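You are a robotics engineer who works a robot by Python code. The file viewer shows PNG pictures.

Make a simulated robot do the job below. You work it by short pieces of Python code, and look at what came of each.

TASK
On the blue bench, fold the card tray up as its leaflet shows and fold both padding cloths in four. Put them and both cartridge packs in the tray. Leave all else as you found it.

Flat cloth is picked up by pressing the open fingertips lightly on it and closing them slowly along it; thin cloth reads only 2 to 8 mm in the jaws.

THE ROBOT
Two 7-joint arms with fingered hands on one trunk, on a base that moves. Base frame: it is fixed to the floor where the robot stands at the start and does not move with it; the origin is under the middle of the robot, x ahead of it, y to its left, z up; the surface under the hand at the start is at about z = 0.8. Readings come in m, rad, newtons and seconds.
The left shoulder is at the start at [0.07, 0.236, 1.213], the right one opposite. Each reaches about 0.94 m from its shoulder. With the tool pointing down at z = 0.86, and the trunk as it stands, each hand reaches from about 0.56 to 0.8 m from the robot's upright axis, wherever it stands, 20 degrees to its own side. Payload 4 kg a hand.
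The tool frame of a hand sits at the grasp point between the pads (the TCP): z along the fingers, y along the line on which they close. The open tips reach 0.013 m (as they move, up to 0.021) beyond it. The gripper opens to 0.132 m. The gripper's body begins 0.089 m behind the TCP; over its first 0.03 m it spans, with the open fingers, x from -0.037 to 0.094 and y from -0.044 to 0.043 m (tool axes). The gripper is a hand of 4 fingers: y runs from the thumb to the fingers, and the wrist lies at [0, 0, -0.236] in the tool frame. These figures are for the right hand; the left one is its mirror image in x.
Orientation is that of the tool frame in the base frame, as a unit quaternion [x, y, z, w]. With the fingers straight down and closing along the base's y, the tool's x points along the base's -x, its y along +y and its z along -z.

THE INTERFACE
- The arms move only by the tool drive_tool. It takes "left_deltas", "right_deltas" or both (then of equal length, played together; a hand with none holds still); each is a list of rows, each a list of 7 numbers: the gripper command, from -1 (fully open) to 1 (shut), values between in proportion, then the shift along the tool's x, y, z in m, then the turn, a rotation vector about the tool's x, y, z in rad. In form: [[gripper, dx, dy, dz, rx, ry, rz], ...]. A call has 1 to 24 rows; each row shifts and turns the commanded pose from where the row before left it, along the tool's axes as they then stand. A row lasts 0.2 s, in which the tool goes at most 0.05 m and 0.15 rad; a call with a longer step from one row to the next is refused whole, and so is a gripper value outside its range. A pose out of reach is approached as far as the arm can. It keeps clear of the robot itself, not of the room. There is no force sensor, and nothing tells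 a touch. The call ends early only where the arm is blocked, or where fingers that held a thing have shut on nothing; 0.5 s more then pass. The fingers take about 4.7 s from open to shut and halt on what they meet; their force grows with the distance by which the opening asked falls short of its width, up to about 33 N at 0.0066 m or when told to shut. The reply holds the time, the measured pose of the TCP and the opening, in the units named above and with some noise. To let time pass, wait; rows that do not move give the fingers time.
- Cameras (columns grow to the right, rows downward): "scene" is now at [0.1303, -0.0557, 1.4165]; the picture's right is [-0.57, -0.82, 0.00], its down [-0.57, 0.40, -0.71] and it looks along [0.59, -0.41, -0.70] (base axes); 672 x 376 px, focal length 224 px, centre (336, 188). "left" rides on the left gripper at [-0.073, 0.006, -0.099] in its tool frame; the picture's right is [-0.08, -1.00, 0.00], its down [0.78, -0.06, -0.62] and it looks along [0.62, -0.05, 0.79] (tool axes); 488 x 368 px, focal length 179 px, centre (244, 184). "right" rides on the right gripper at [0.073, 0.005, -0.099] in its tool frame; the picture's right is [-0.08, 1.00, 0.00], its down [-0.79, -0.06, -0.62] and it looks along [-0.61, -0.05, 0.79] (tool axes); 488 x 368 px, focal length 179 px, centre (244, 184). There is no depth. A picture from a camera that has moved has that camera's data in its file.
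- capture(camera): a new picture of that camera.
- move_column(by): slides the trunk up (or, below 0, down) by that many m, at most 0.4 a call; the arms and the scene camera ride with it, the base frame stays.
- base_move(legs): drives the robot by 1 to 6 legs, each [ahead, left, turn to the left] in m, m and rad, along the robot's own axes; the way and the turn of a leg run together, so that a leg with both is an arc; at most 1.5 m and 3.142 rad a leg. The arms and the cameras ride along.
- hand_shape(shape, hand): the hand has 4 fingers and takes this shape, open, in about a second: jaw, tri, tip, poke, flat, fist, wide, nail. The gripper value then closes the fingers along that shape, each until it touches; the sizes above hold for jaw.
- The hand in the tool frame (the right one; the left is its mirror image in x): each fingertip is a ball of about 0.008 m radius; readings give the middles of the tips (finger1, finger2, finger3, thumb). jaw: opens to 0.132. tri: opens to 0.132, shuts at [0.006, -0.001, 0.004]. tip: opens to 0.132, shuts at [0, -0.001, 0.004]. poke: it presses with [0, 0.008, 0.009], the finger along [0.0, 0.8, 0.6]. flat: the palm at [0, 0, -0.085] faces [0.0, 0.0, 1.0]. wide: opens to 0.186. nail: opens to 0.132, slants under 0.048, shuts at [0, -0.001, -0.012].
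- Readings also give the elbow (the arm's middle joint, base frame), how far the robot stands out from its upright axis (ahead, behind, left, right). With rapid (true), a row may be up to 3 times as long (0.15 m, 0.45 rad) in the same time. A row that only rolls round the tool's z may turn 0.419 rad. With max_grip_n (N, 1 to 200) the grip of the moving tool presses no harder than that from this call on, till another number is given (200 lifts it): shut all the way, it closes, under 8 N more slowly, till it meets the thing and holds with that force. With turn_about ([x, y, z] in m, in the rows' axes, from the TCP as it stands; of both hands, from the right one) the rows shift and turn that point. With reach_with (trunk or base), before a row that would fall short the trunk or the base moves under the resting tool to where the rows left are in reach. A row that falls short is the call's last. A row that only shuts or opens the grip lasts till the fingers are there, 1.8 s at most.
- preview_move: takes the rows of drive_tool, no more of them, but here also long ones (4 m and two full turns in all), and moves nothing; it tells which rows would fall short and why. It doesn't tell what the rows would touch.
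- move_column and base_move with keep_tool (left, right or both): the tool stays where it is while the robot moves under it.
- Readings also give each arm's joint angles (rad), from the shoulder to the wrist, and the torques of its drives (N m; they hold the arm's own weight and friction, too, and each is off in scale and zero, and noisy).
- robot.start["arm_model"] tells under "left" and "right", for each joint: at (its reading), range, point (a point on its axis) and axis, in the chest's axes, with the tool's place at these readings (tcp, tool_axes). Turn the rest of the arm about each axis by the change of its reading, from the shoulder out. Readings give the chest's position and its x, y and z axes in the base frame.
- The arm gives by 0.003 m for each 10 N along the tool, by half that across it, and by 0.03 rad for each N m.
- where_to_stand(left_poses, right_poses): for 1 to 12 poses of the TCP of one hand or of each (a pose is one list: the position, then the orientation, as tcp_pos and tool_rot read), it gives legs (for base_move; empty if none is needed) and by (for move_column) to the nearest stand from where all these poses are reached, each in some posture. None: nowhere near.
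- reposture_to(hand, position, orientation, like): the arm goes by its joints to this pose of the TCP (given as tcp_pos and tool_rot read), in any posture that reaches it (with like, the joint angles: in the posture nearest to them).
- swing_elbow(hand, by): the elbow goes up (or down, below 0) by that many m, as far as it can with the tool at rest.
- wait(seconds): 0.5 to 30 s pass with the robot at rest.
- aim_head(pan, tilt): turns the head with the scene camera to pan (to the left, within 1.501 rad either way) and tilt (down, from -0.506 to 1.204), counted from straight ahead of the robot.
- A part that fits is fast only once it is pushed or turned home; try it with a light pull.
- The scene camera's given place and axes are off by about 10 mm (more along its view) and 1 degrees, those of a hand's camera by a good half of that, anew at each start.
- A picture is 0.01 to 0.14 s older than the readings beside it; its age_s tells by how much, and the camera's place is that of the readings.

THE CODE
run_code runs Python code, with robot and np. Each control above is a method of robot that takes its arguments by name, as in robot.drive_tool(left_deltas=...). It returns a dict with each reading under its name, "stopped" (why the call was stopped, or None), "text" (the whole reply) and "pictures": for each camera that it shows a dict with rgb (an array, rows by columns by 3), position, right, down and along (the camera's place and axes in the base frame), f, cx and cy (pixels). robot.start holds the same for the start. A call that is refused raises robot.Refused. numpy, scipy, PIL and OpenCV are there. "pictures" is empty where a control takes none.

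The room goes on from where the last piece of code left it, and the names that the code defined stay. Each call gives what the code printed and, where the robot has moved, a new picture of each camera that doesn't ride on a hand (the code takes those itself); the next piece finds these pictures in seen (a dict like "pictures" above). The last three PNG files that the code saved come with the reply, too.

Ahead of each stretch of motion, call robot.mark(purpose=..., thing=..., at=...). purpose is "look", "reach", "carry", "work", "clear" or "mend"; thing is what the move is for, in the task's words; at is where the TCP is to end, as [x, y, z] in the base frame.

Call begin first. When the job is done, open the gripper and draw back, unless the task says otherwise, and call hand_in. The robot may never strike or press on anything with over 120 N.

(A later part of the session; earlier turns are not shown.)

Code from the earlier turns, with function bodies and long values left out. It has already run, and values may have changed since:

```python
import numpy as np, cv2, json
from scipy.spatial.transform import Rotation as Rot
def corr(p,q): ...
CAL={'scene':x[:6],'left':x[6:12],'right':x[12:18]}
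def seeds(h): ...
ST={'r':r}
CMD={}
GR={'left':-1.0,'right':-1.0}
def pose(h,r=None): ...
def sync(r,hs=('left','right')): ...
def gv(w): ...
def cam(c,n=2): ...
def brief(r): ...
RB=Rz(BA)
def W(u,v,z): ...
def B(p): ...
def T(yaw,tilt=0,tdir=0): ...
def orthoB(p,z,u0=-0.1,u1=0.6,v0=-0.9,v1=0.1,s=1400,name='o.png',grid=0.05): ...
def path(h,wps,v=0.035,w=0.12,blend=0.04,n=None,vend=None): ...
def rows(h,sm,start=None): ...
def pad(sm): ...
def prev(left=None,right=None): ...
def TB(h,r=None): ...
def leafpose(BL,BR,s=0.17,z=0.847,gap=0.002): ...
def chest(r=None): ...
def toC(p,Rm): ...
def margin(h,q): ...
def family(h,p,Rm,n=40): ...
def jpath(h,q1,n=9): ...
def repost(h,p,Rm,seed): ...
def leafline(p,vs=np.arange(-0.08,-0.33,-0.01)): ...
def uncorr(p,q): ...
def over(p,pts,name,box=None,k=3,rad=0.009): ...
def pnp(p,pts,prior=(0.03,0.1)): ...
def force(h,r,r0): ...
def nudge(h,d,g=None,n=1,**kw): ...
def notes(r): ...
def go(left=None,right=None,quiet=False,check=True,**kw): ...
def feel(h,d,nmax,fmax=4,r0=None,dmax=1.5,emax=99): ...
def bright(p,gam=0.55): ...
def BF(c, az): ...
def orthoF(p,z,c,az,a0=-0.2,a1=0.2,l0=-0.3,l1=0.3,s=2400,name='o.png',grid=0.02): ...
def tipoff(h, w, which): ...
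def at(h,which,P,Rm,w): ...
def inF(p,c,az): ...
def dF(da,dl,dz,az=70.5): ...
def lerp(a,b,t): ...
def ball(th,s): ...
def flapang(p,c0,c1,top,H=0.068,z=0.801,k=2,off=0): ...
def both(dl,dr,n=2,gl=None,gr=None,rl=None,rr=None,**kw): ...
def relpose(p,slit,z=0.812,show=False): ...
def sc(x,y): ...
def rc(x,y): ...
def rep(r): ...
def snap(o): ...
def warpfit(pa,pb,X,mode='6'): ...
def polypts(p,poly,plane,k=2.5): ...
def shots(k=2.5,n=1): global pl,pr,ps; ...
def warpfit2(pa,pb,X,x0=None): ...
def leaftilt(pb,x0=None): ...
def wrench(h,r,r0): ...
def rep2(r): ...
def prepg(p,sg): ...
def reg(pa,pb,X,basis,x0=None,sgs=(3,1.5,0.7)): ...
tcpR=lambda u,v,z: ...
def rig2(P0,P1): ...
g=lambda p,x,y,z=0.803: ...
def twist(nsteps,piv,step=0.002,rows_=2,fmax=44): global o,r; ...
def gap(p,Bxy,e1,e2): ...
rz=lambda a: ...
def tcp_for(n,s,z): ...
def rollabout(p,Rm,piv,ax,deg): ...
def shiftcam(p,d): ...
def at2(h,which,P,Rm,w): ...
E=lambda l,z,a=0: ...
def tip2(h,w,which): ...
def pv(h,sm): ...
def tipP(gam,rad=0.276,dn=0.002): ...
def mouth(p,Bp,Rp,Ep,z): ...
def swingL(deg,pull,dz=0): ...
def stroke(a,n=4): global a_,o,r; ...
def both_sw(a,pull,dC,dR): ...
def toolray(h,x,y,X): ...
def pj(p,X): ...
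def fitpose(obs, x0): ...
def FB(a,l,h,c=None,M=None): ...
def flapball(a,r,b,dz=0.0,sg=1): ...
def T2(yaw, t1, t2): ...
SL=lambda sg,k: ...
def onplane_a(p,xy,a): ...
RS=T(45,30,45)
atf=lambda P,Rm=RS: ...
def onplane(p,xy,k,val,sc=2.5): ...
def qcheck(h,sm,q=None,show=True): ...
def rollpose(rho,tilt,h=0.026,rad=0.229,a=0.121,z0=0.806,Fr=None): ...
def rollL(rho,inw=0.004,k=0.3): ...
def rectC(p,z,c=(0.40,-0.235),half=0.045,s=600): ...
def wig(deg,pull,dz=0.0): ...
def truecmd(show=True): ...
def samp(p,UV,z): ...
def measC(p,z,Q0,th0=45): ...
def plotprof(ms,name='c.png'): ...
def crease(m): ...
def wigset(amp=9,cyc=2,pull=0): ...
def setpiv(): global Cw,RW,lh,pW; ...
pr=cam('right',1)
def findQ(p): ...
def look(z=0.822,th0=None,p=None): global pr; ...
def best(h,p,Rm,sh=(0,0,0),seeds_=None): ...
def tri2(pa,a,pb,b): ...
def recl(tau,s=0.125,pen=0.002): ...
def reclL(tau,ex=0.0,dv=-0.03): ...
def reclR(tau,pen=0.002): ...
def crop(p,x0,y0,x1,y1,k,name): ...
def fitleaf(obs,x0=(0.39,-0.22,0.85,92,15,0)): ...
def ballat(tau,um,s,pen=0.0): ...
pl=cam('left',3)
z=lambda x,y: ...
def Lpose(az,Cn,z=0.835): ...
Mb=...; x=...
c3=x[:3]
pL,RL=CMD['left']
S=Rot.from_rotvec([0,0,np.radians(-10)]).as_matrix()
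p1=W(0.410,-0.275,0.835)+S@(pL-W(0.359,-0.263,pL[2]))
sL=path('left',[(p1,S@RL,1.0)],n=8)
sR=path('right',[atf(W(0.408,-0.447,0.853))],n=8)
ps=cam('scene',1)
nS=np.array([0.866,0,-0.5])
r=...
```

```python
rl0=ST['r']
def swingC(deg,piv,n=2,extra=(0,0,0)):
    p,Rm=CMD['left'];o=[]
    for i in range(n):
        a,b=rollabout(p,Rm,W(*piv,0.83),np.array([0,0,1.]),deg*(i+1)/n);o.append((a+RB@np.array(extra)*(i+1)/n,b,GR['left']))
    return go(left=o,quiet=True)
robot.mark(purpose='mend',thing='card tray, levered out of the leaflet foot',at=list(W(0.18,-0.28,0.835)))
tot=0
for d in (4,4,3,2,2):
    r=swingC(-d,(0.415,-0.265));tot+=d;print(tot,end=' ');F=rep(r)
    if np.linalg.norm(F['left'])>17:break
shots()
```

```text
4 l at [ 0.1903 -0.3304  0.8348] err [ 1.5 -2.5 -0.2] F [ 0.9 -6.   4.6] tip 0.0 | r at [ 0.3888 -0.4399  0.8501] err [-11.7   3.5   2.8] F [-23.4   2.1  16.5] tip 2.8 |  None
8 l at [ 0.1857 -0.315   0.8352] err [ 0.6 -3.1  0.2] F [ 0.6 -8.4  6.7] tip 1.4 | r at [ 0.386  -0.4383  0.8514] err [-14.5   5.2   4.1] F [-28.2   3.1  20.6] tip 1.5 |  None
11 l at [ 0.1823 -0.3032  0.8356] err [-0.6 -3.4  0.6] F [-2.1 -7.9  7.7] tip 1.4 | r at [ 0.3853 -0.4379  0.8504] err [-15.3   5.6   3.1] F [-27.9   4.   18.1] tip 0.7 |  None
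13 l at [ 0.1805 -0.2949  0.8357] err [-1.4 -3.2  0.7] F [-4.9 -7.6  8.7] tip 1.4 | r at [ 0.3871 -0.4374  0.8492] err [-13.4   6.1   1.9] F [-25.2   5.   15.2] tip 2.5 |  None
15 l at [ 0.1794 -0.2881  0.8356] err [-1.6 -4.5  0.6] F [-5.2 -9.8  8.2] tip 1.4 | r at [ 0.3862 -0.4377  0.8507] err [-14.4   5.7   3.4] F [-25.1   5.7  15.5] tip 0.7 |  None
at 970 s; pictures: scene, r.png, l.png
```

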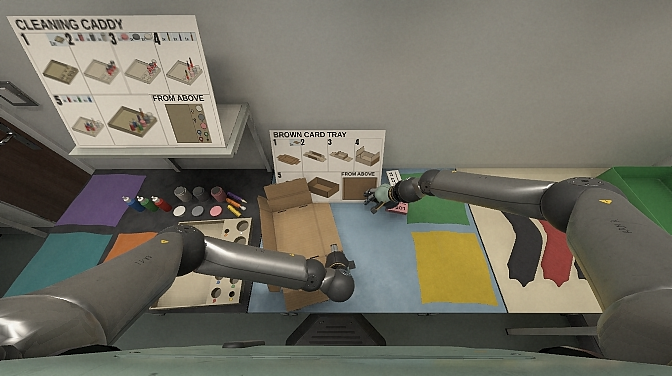

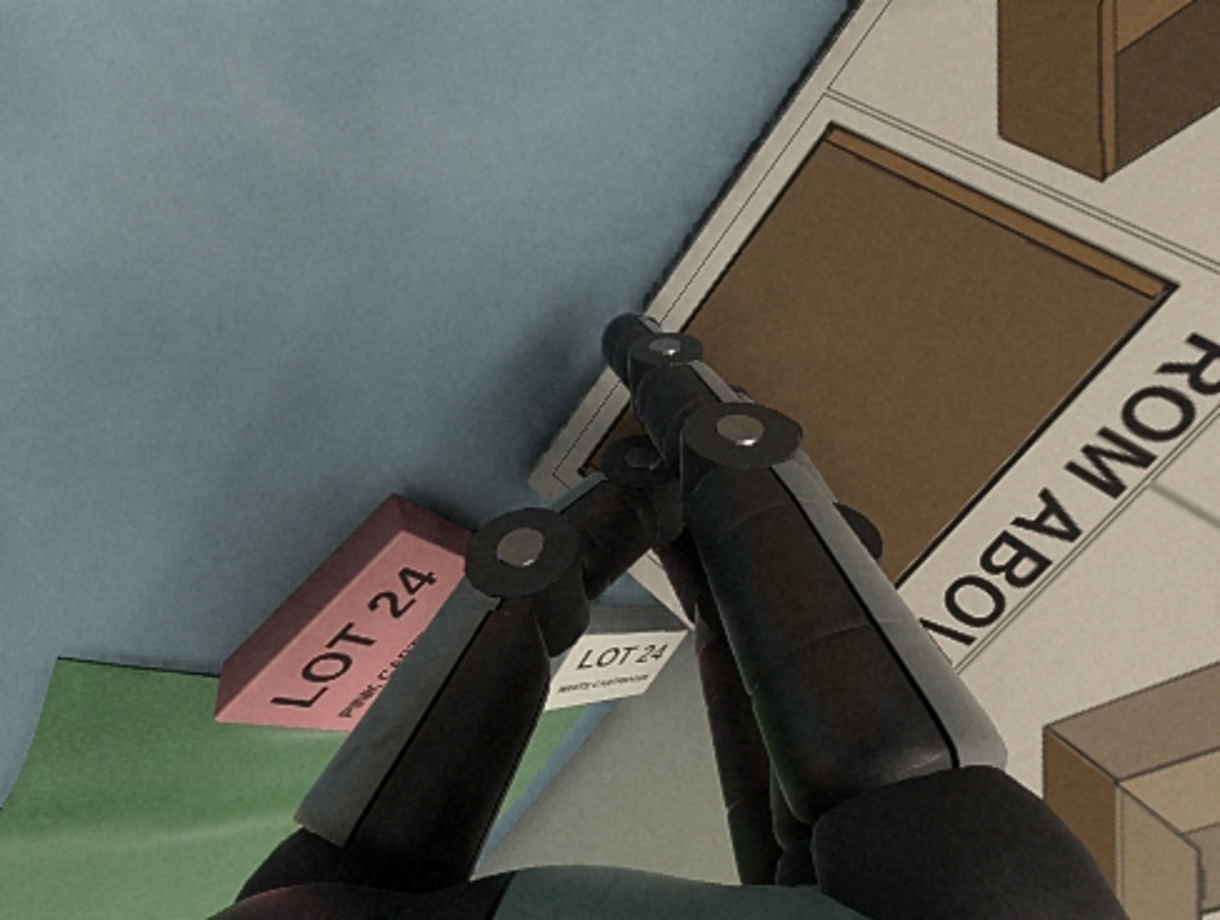

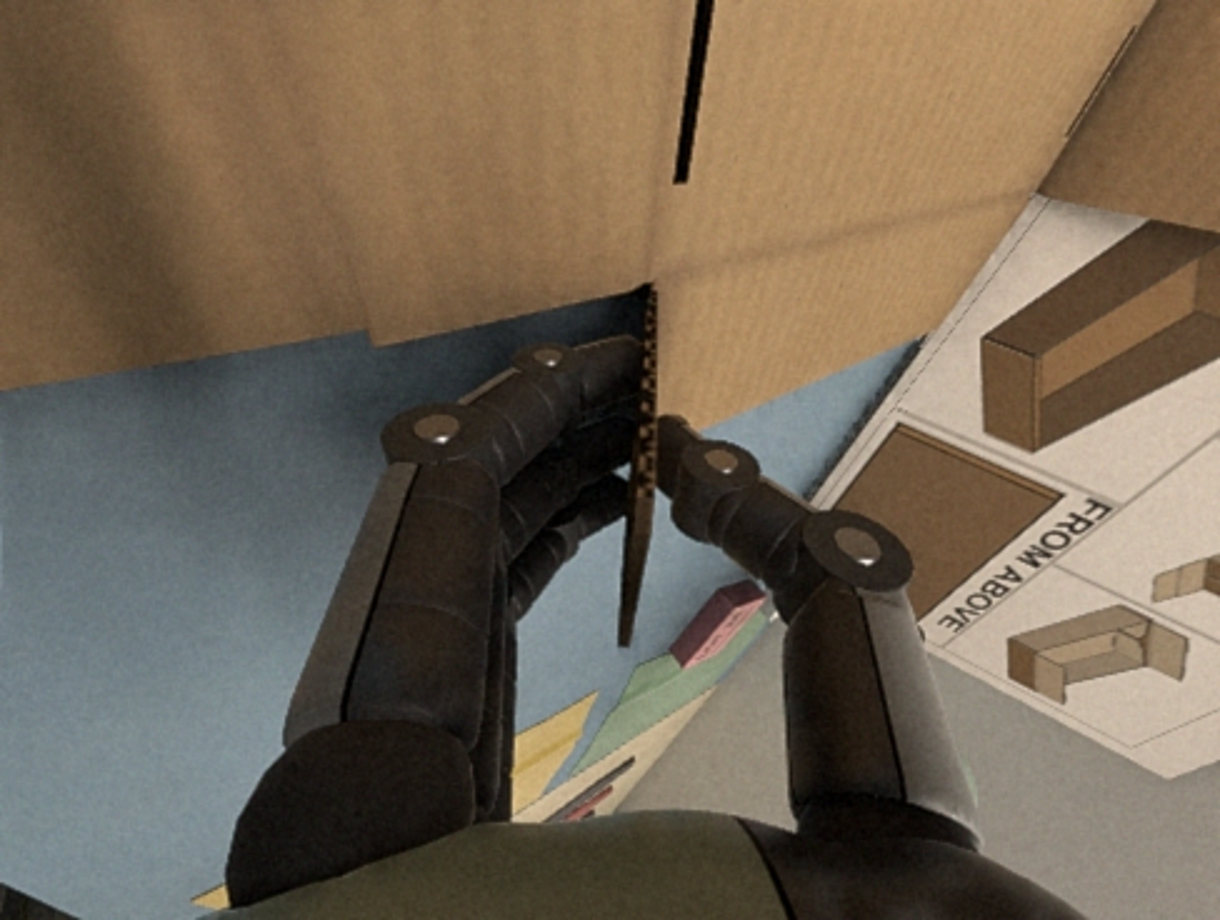

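```python
crop(pl,330,0,488,170,7,'z1.png')
ps=corr(seen['scene'],CAL['scene'])
crop(ps,230,160,380,260,8,'z2.png')
```

```text
at 970 s; pictures: z1.png, z2.png
```

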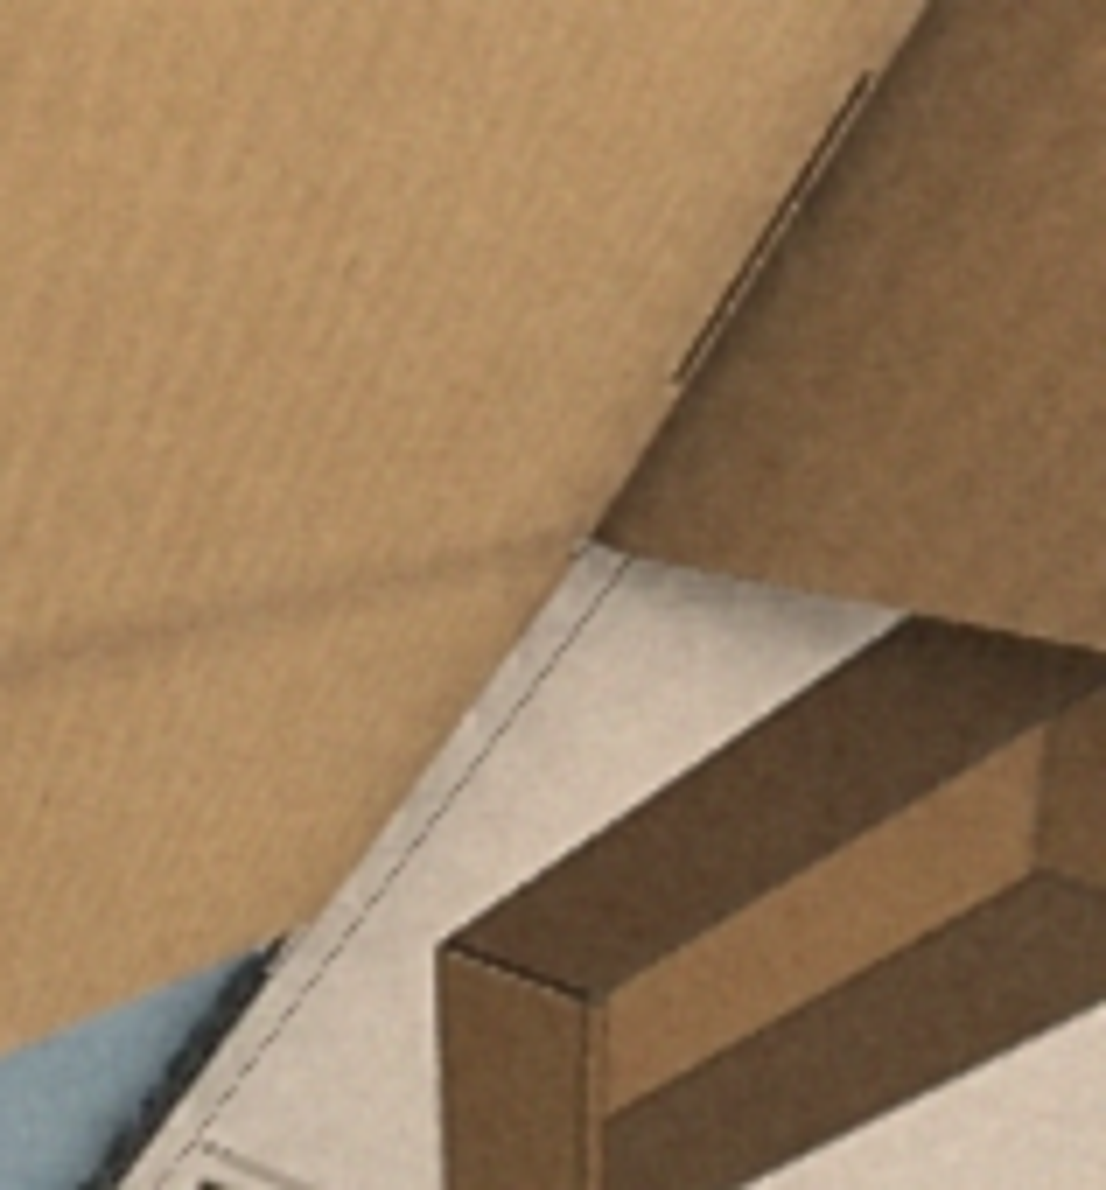

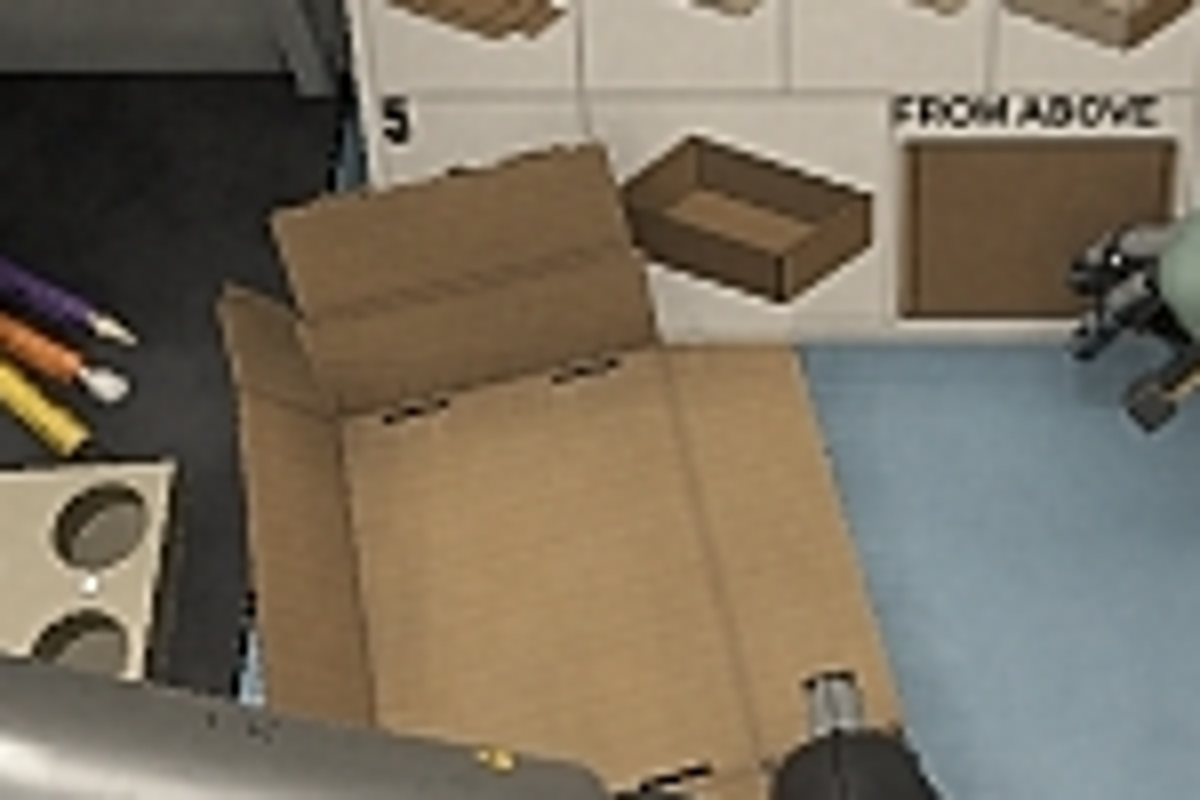

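```python
for d in (1.5,1.5,1.5,1.5,1.5):
    r=swingC(-d,(0.405,-0.195),n=1);tot+=d;print(tot,end=' ');F=rep(r)
    if np.linalg.norm(F['left'][:2])>21:break
shots()
```

```text
16.5 l at [ 0.178  -0.2832  0.8356] err [-0.8 -5.5  0.6] F [ -3.9 -12.3  10. ] tip 1.3 | r at [ 0.3873 -0.4362  0.8513] err [-13.2   7.2   4. ] F [-25.6   7.   18.6] tip 3.8 |  None
18.0 l at [ 0.1764 -0.2781  0.8359] err [-0.3 -6.3  0.9] F [ -2.5 -15.    9.5] tip 1.3 | r at [ 0.3866 -0.4362  0.8511] err [-13.9   7.2   3.8] F [-27.2   6.9  19.7] tip 2.8 |  None
19.5 l at [ 0.175  -0.2738  0.8371] err [ 0.2 -8.1  2.1] F [ -2.8 -17.1  11.4] tip 1.3 | r at [ 0.3849 -0.4362  0.8506] err [-15.7   7.2   3.3] F [-28.6   6.9  18.7] tip 0.9 |  None
21.0 l at [ 0.1735 -0.2677  0.8367] err [ 0.5 -8.   1.7] F [ -2.4 -17.4  12.3] tip 1.3 | r at [ 0.384  -0.4353  0.8501] err [-16.5   8.1   2.8] F [-30.1   8.5  18.5] tip 0.7 |  None
22.5 l at [ 0.1724 -0.2595  0.8366] err [ 1.  -5.9  1.6] F [ -2.  -14.6   9.8] tip 1.3 | r at [ 0.3876 -0.436   0.8498] err [-13.    7.5   2.5] F [-23.6   7.8  14.6] tip 4.3 |  None
at 976 s; pictures: scene, r.png, l.png
```

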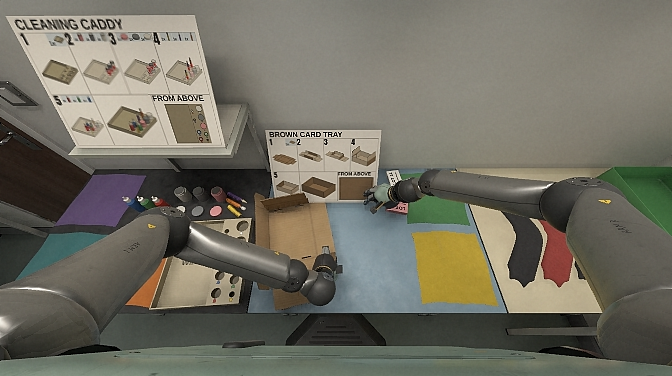

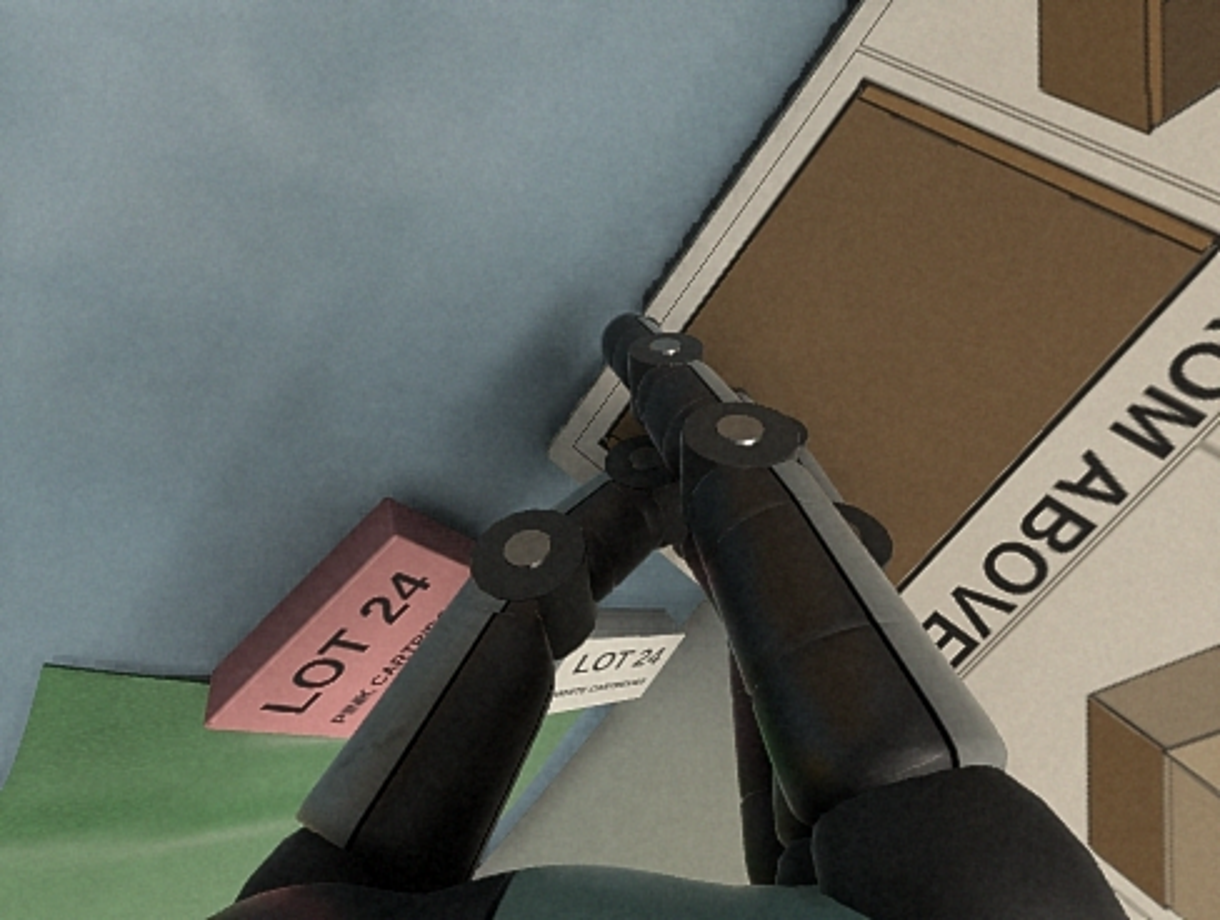

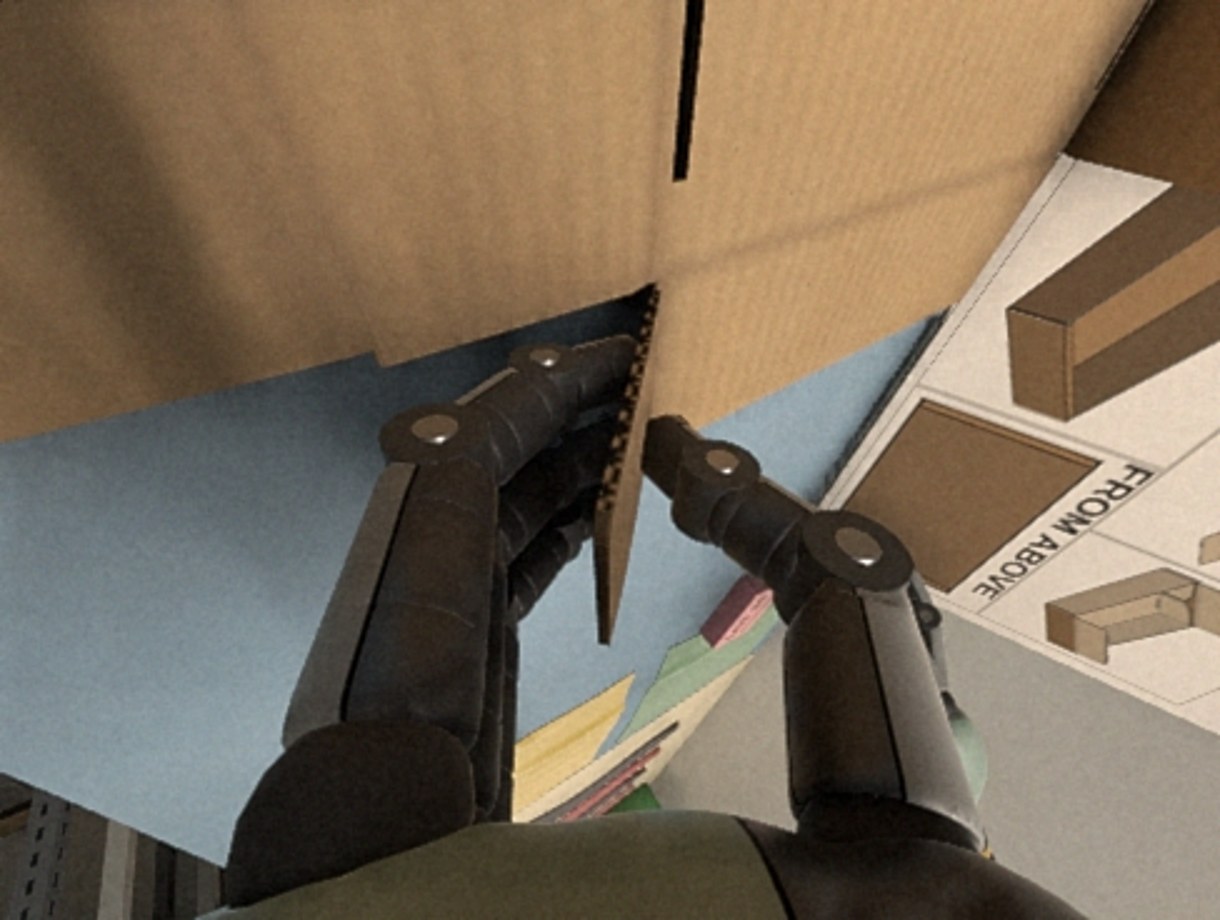

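```python
pl=cam('left',2)
crop(pl,330,0,488,170,7,'z1.png')
ps=corr(seen['scene'],CAL['scene'])
crop(ps,230,160,400,320,7,'z2.png')
r=robot.capture(camera='right');print(np.round(ST['r']['right_fingertips'],4))
```

```text
[[ 0.0224  0.009   0.0139]
 [-0.0008  0.0353  0.0148]
 [-0.0226  0.0114  0.0097]
 [-0.0002  0.0269 -0.0059]]
at 979 s; pictures: z1.png, z2.png
```

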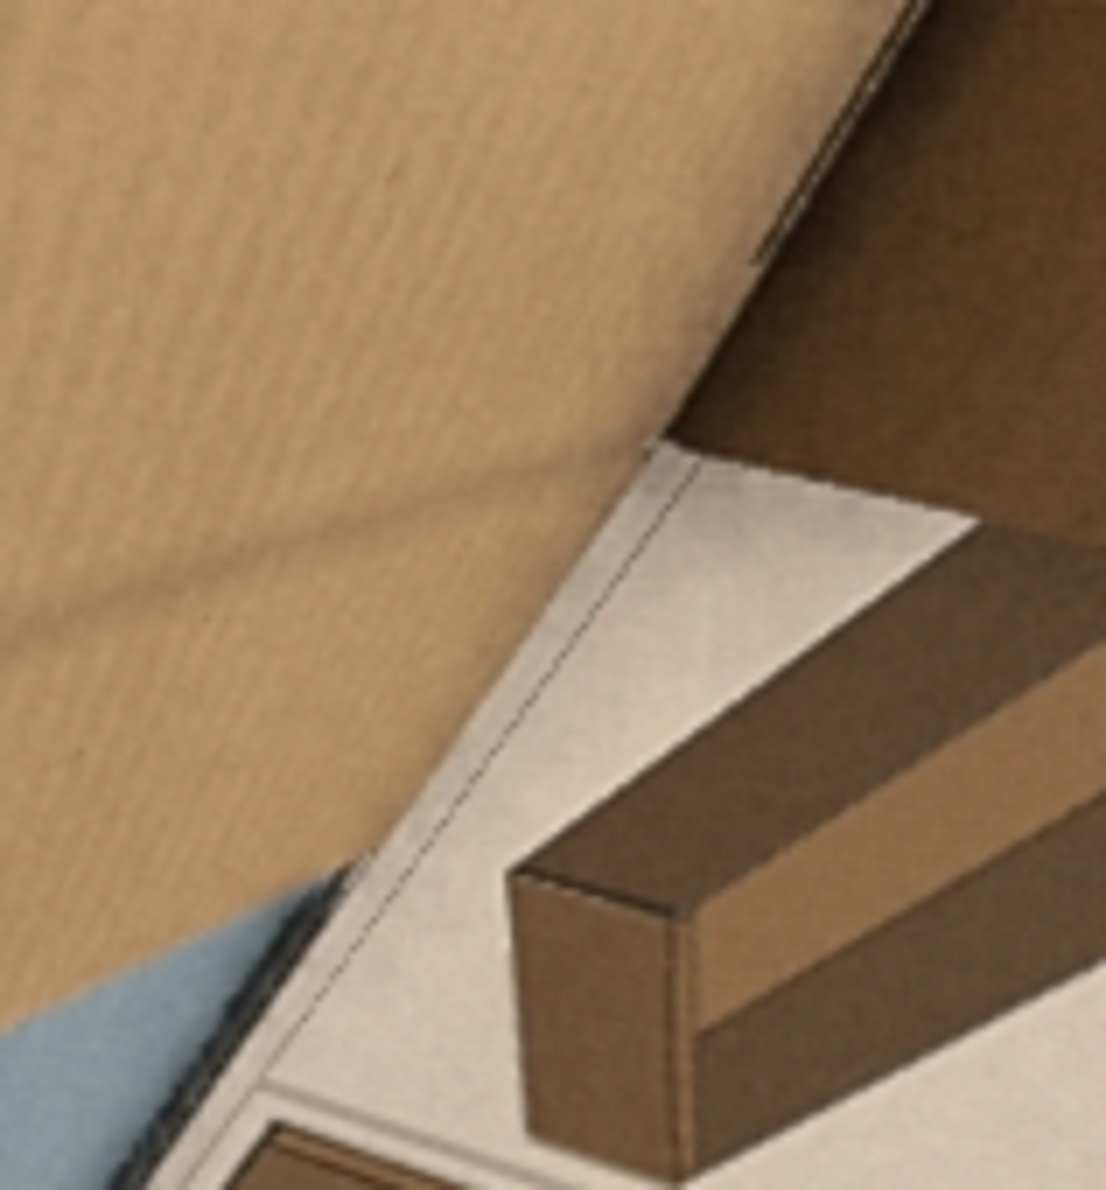

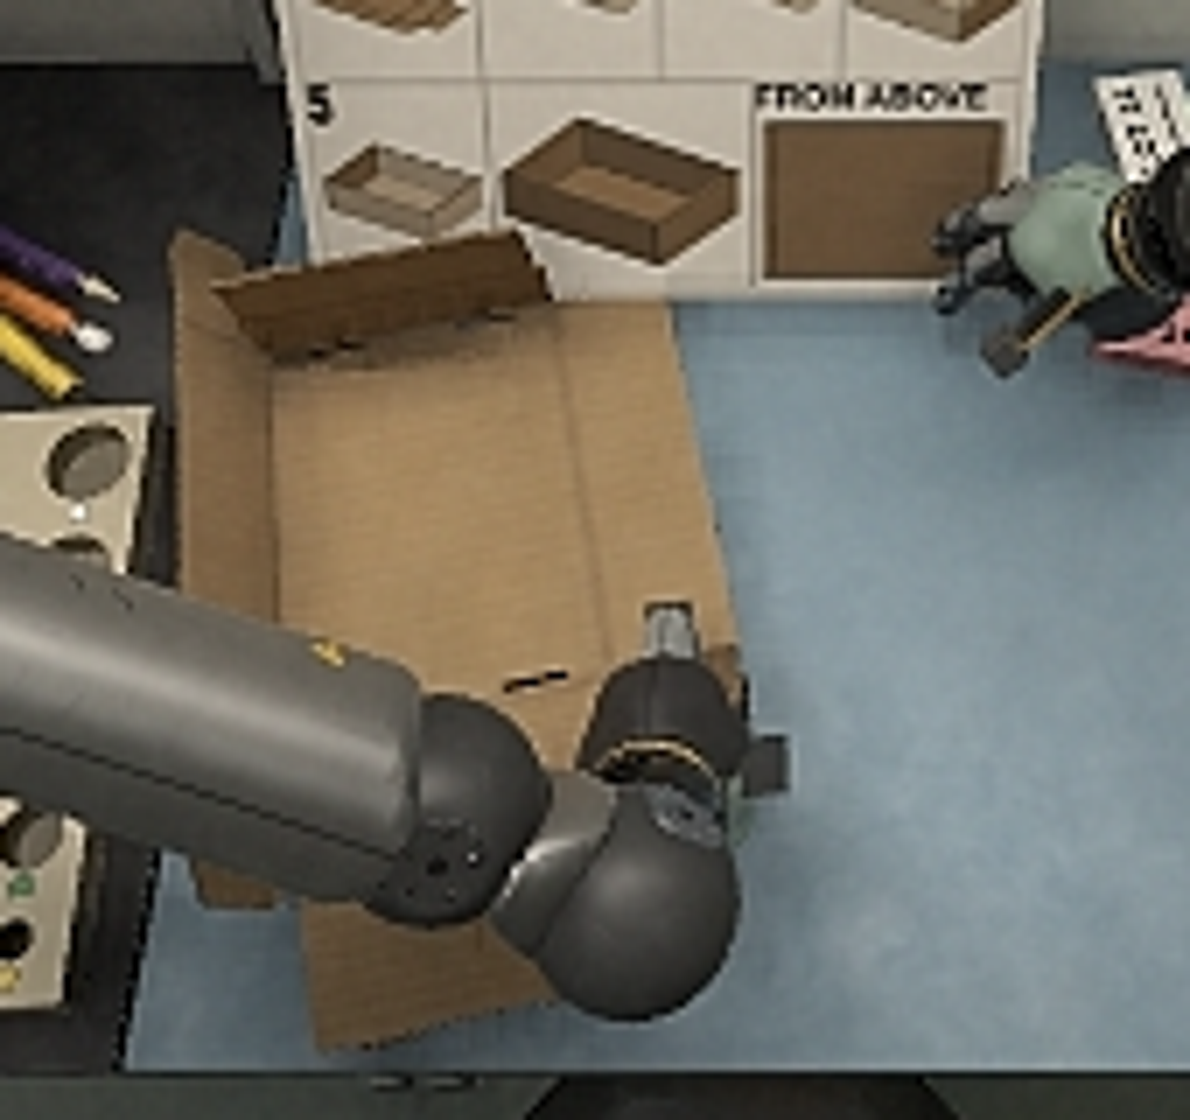

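```python
tc=truecmd()
sync(ST['r'],['left'])
pR=pose('right')[0]
pL,RL=CMD['left']
sR=path('right',[(pR+RB@np.array([-0.012,0.0,0.005]),RS,-1.0)],n=2)
r=go(left=[(pL+RB@np.array([0,-0.003,0]),RL,1.0)]*2,right=sR,quiet=True);rep(r)
r00=r
r=both((0,-0.022,0),(0,0.004,0),n=4);rep(r)
shots()
```

```text
left true cmd [ 0.1704 -0.2537  0.8351] my cmd [ 0.1714 -0.2536  0.835 ] meas [ 0.1724 -0.2595  0.8366]
right true cmd [ 0.4    -0.4431  0.8465] my cmd [ 0.4006 -0.4434  0.8473] meas [ 0.3876 -0.436   0.8498]
l at [ 0.1702 -0.2573  0.8348] err [-2.2  5.2 -1.8] F [-8.6 -3.2 12.3] tip 2.0 | r at [ 0.3745 -0.4357  0.8544] err [-1.1  0.3 -0.4] F [-1.2 -0.9  2.4] tip 1.1 |  None
l at [ 0.1707 -0.2792  0.8348] err [-1.7  5.3 -1.8] F [-6.9 -2.1 11. ] tip 2.0 | r at [ 0.3748 -0.4323  0.8545] err [-0.8 -0.3 -0.3] F [ 0.4  0.1 -0.7] tip 0.0 |  None
at 984 s; pictures: scene, r.png, l.png
```

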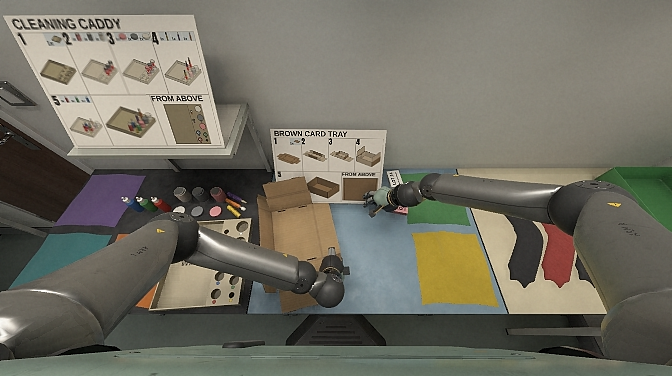

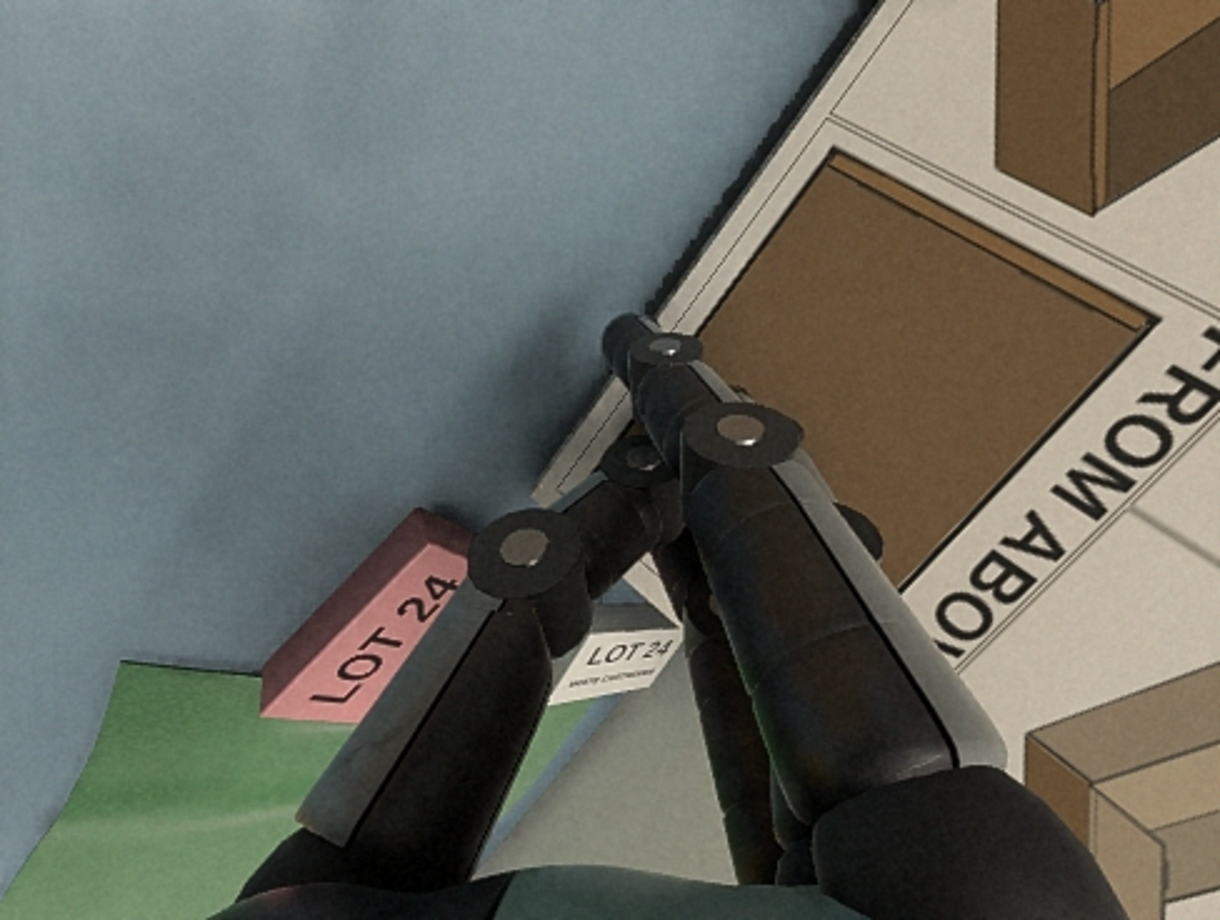

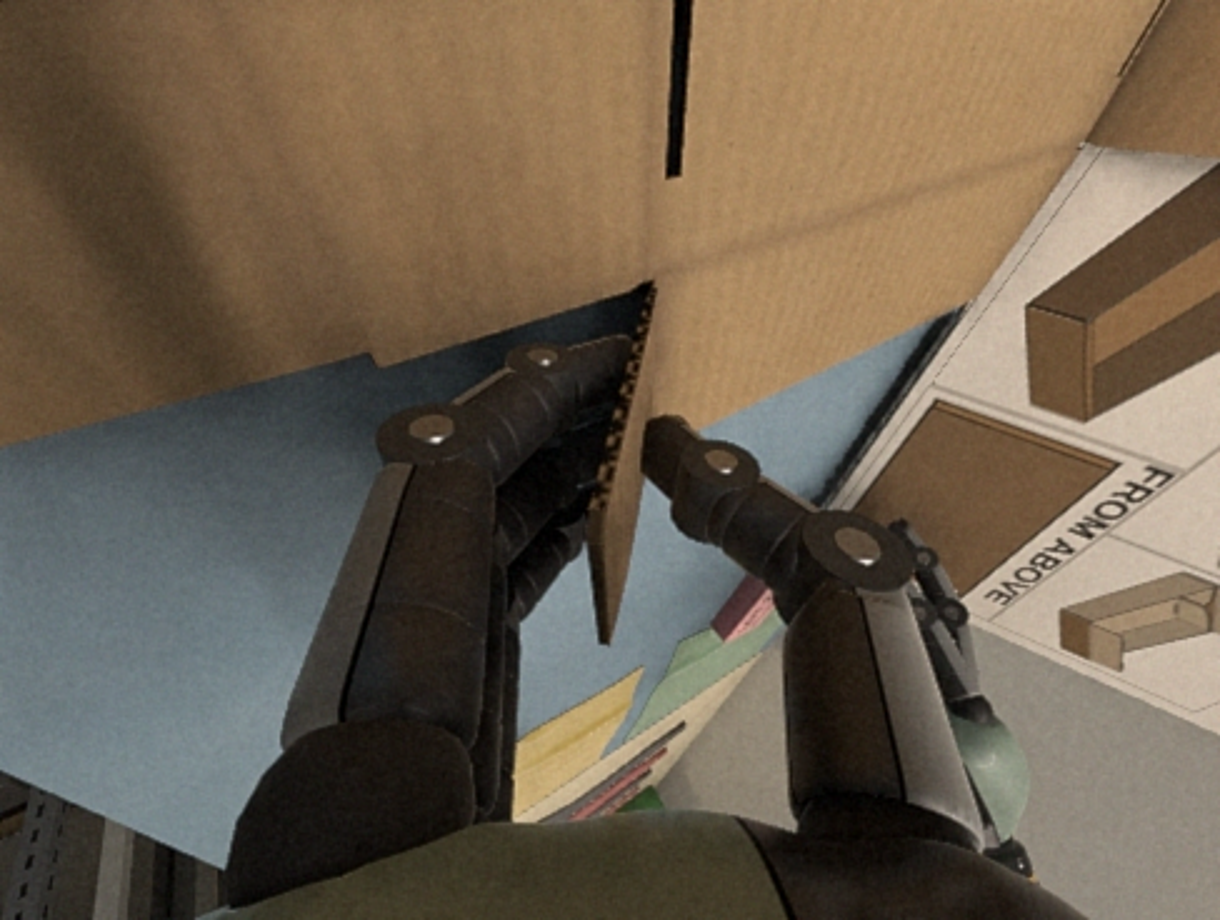

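```python
sync(ST['r'])
ps=corr(seen['scene'],CAL['scene'])
crop(ps,230,160,400,320,7,'z2.png')
xl,Ml=fitleaf([(ps,1,(271,129),(0,0.3)),(ps,1,(388,130),(0.42,0.3)),(pr,2.5,(531,495),(0.42,0)),(pr,2.5,(828,116),(0.268,0.008)),(pl,2.5,(933,386),(0.268,0.008))],(0.40,-0.27,0.81,90,0,0))
x,Mb=fitpose([(pl,2.5,(674,178),SL(-1,0)),(pl,2.5,(1120,76),SL(1,0)),(pl,2.5,(652,281),(0.0875,-0.114,0)),(pl,2.5,(1084,143),(0.0875,0.114,0)),(pl,2.5,(370,353),(0.0875,-0.184,0))],(0.27,-0.12,0.81,11,0,0));c3=x[:3]
print('C',c3+Mb@np.array([0.1525,0.107,0]),'corner',c3+Mb@np.array([0.0875,0.114,0]))
```

```text
leaflet mouth centre [ 0.41  -0.255  0.81 ] az 81.9 tilt 0.5 roll -5.4 rms 1.9
 rear [array([ 0.627, -0.075,  0.784]), array([ 0.568, -0.489,  0.823])] top [array([ 0.593, -0.045,  1.048]), array([ 0.534, -0.459,  1.087])]
[ 0.2756 -0.131   0.8214 12.6522  6.2623  1.3844] rms 2.97
C [ 0.4135 -0.2554  0.8074] corner [ 0.406  -0.1909  0.8146]
at 984 s; pictures: z2.png
```

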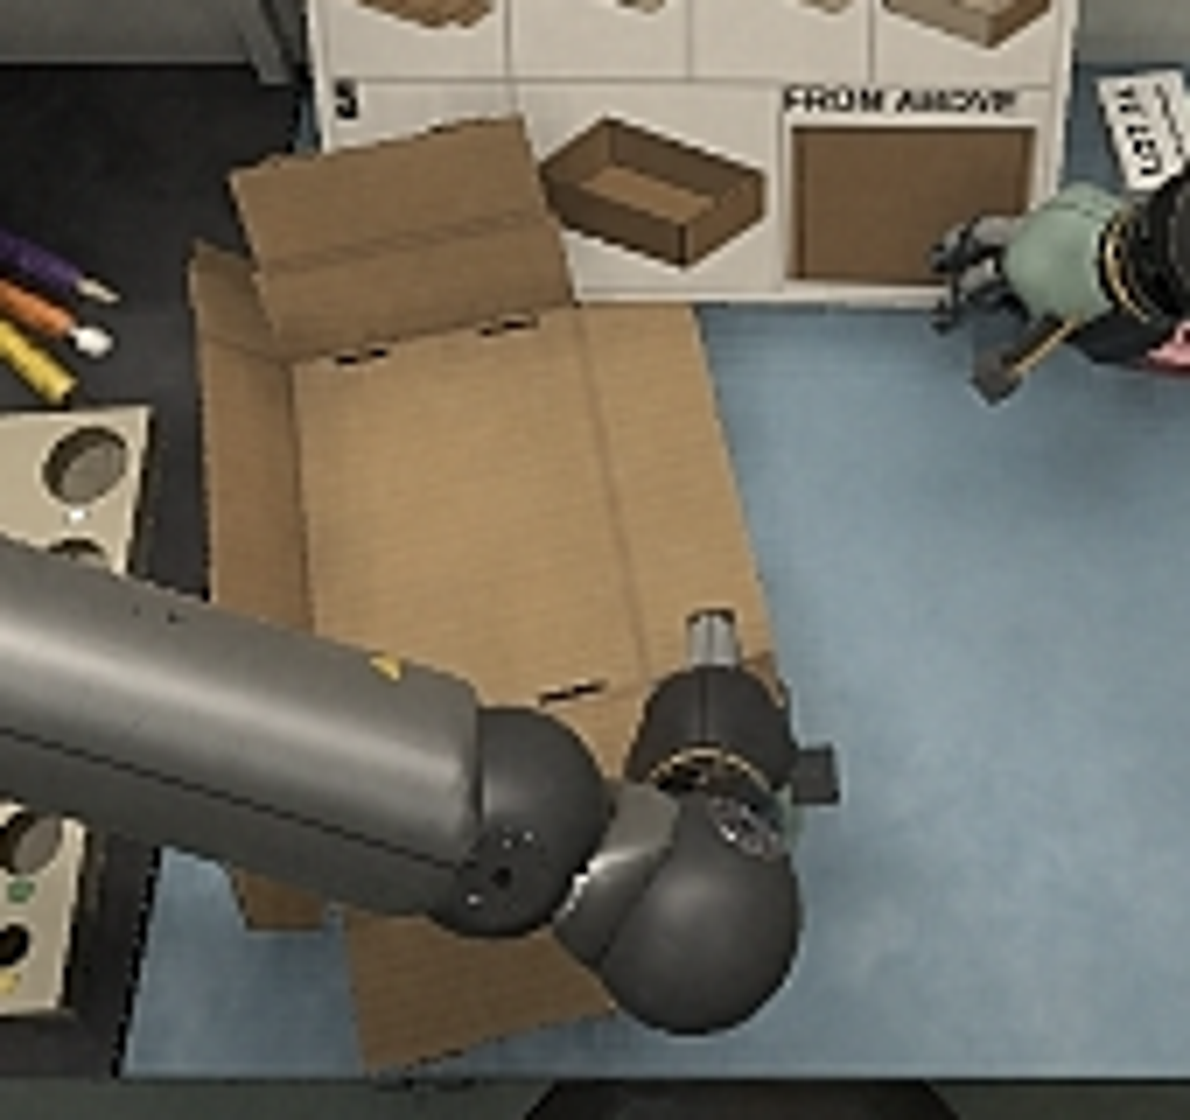

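```python
Z=lambda x,y:(230*7+x,160*7+y)
x,Mb=fitpose([(ps,7,Z(538,321),SL(1,0)),(ps,7,Z(480,333),SL(1,1)),(ps,7,Z(388,352),SL(1,2)),(ps,7,Z(336,362),SL(1,3)),(ps,7,Z(606,686),SL(-1,0)),(ps,7,Z(540,700),SL(-1,1)),
  (pl,2.5,(674,178),SL(-1,0)),(pl,2.5,(1120,76),SL(1,0))],(0.27,-0.12,0.81,11,0,0));c3=x[:3]
for nm,m in dict(C=(0.1525,0.107,0),ful=(0.0875,0.114,0),nl=(-0.0875,0.114,0)).items():print(nm,np.round(c3+Mb@np.array(m),4))
print('flap tips',[np.round(g(ps,*(np.array(Z(*q))/7),0.81+0.146*0.84),3) for q in ((232,172),(524,117))])
print('leaflet mouth', np.round(g(ps,*(np.array(Z(850,303))/7),0.809),3))
RP=T(-180,50,0)
def flapP(a,s,off):  # point on the flap (60 deg), s along it, off in front of it
    az=np.radians(x[3]);l=0.114+0.5*s-0.866*off;h=0.866*s+0.5*off
    return BF(c3[:2],x[3])(a,l,0.810+h)
pL,RL=CMD['left']
sL=path('left',[(pL+[0,0,0.004],RL,gv(0.02)),(pL-RL[:,2]*0.04+[0,0,0.035],RL,gv(0.02)),(flapP(-0.05,0.045,0.09),RP,1.0),(flapP(-0.058,0.045,0.03),RP,1.0)],v=0.035,blend=0.03)
print(len(sL),np.round(B(sL[-1][0]),3));print(pv('left',sL));qcheck('left',sL)
```

```text
[ 0.2697 -0.1319  0.8172 12.5478 -1.5544 -0.914 ] rms 0.4
C [ 0.4074 -0.2574  0.8197]
ful [ 0.4    -0.1925  0.8178]
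nl [ 0.362  -0.0218  0.8131]
flap tips [array([1.166, 1.005, 0.933]), array([1.197, 0.928, 0.933])]
leaflet mouth [1.294 0.959 0.809]
17 [ 0.365 -0.051  0.864]
every row is in reach
maxerr 0.0002 at 11, min margin 0.03, qend [ 1.14  0.62 -2.43  1.57  0.43 -0.9  -1.22]
at 986 s; pictures: scene
```

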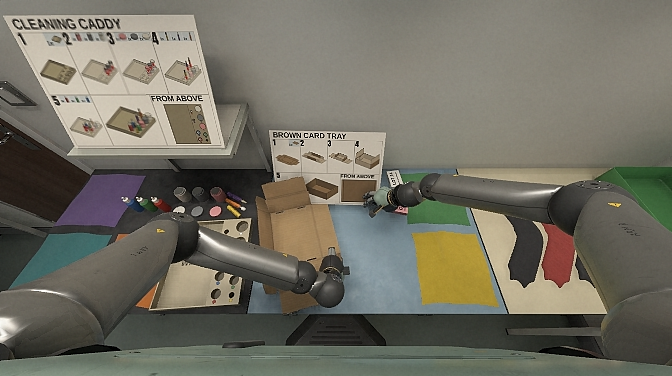

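```python
print([np.round(j['range'],2) for j in robot.start['arm_model']['left']['joints']] if 'joints' in robot.start['arm_model']['left'] else robot.start['arm_model']['left'].keys())
for yaw,tl,td in ((-180,50,0),(-180,42,0),(-165,45,0),(-165,45,5),(-150,45,0)):
    RP=T(yaw,tl,td)
    sL=path('left',[(pL+[0,0,0.004],RL,gv(0.02)),(pL-RL[:,2]*0.04+[0,0,0.035],RL,gv(0.02)),(flapP(-0.05,0.045,0.09),RP,1.0),(flapP(-0.058,0.045,0.03),RP,1.0),(flapP(-0.058,0.045,-0.04),RP,1.0)],v=0.035,blend=0.03)
    print(yaw,tl,td,end=' ');qcheck('left',sL)
```

```text
dict_keys(['at', 'range', 'point', 'axis', 'slides', 'tcp', 'tool_axes'])
-180 50 0 maxerr 0.0002 at 11, min margin 0.03, qend [ 1.06  0.54 -2.34  1.27  0.29 -0.72 -1.11]
-180 42 0 maxerr 0.0002 at 7, min margin 0.12, qend [ 1.16  0.53 -2.36  1.3   0.04 -0.64 -0.94]
-165 45 0 maxerr 0.0002 at 10, min margin 0.03, qend [ 1.16  0.51 -2.41  1.3   0.12 -0.68 -0.67]
-165 45 5 maxerr 0.0002 at 8, min margin 0.13, qend [ 1.12  0.52 -2.32  1.3   0.05 -0.74 -0.73]
-150 45 0 maxerr 0.0002 at 9, min margin 0.12, qend [ 1.11  0.55 -2.31  1.3   0.13 -0.67 -0.52]
at 986 s; pictures: none, as the robot has not moved
```

```python
RP=T(-175,45,3)
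sL=path('left',[(pL+[0,0,0.004],RL,gv(0.02)),(pL-RL[:,2]*0.04+[0,0,0.035],RL,gv(0.02)),(flapP(-0.05,0.045,0.09),RP,1.0),(flapP(-0.055,0.045,0.035),RP,1.0)],v=0.035,blend=0.03)
sR=path('right',[(W(0.392,-0.432,0.850),RS,-1.0)],n=3)
robot.mark(purpose='mend',thing='card tray flap, to lever the tray out of the leaflet foot',at=list(sL[-1][0]))
r=go(left=sL,right=sR,quiet=True);rl0=r;rep(r)
shots()
```

```text
l at [ 0.3618 -0.055   0.8676] err [0.4 0.1 1.1] F [0. 0. 0.] tip 0.0 | r at [ 0.3882 -0.4313  0.8517] err [-3.8  0.7  1.7] F [-10.3  -1.1   6.5] tip 4.0 |  None
at 990 s; pictures: scene, r.png, l.png
```

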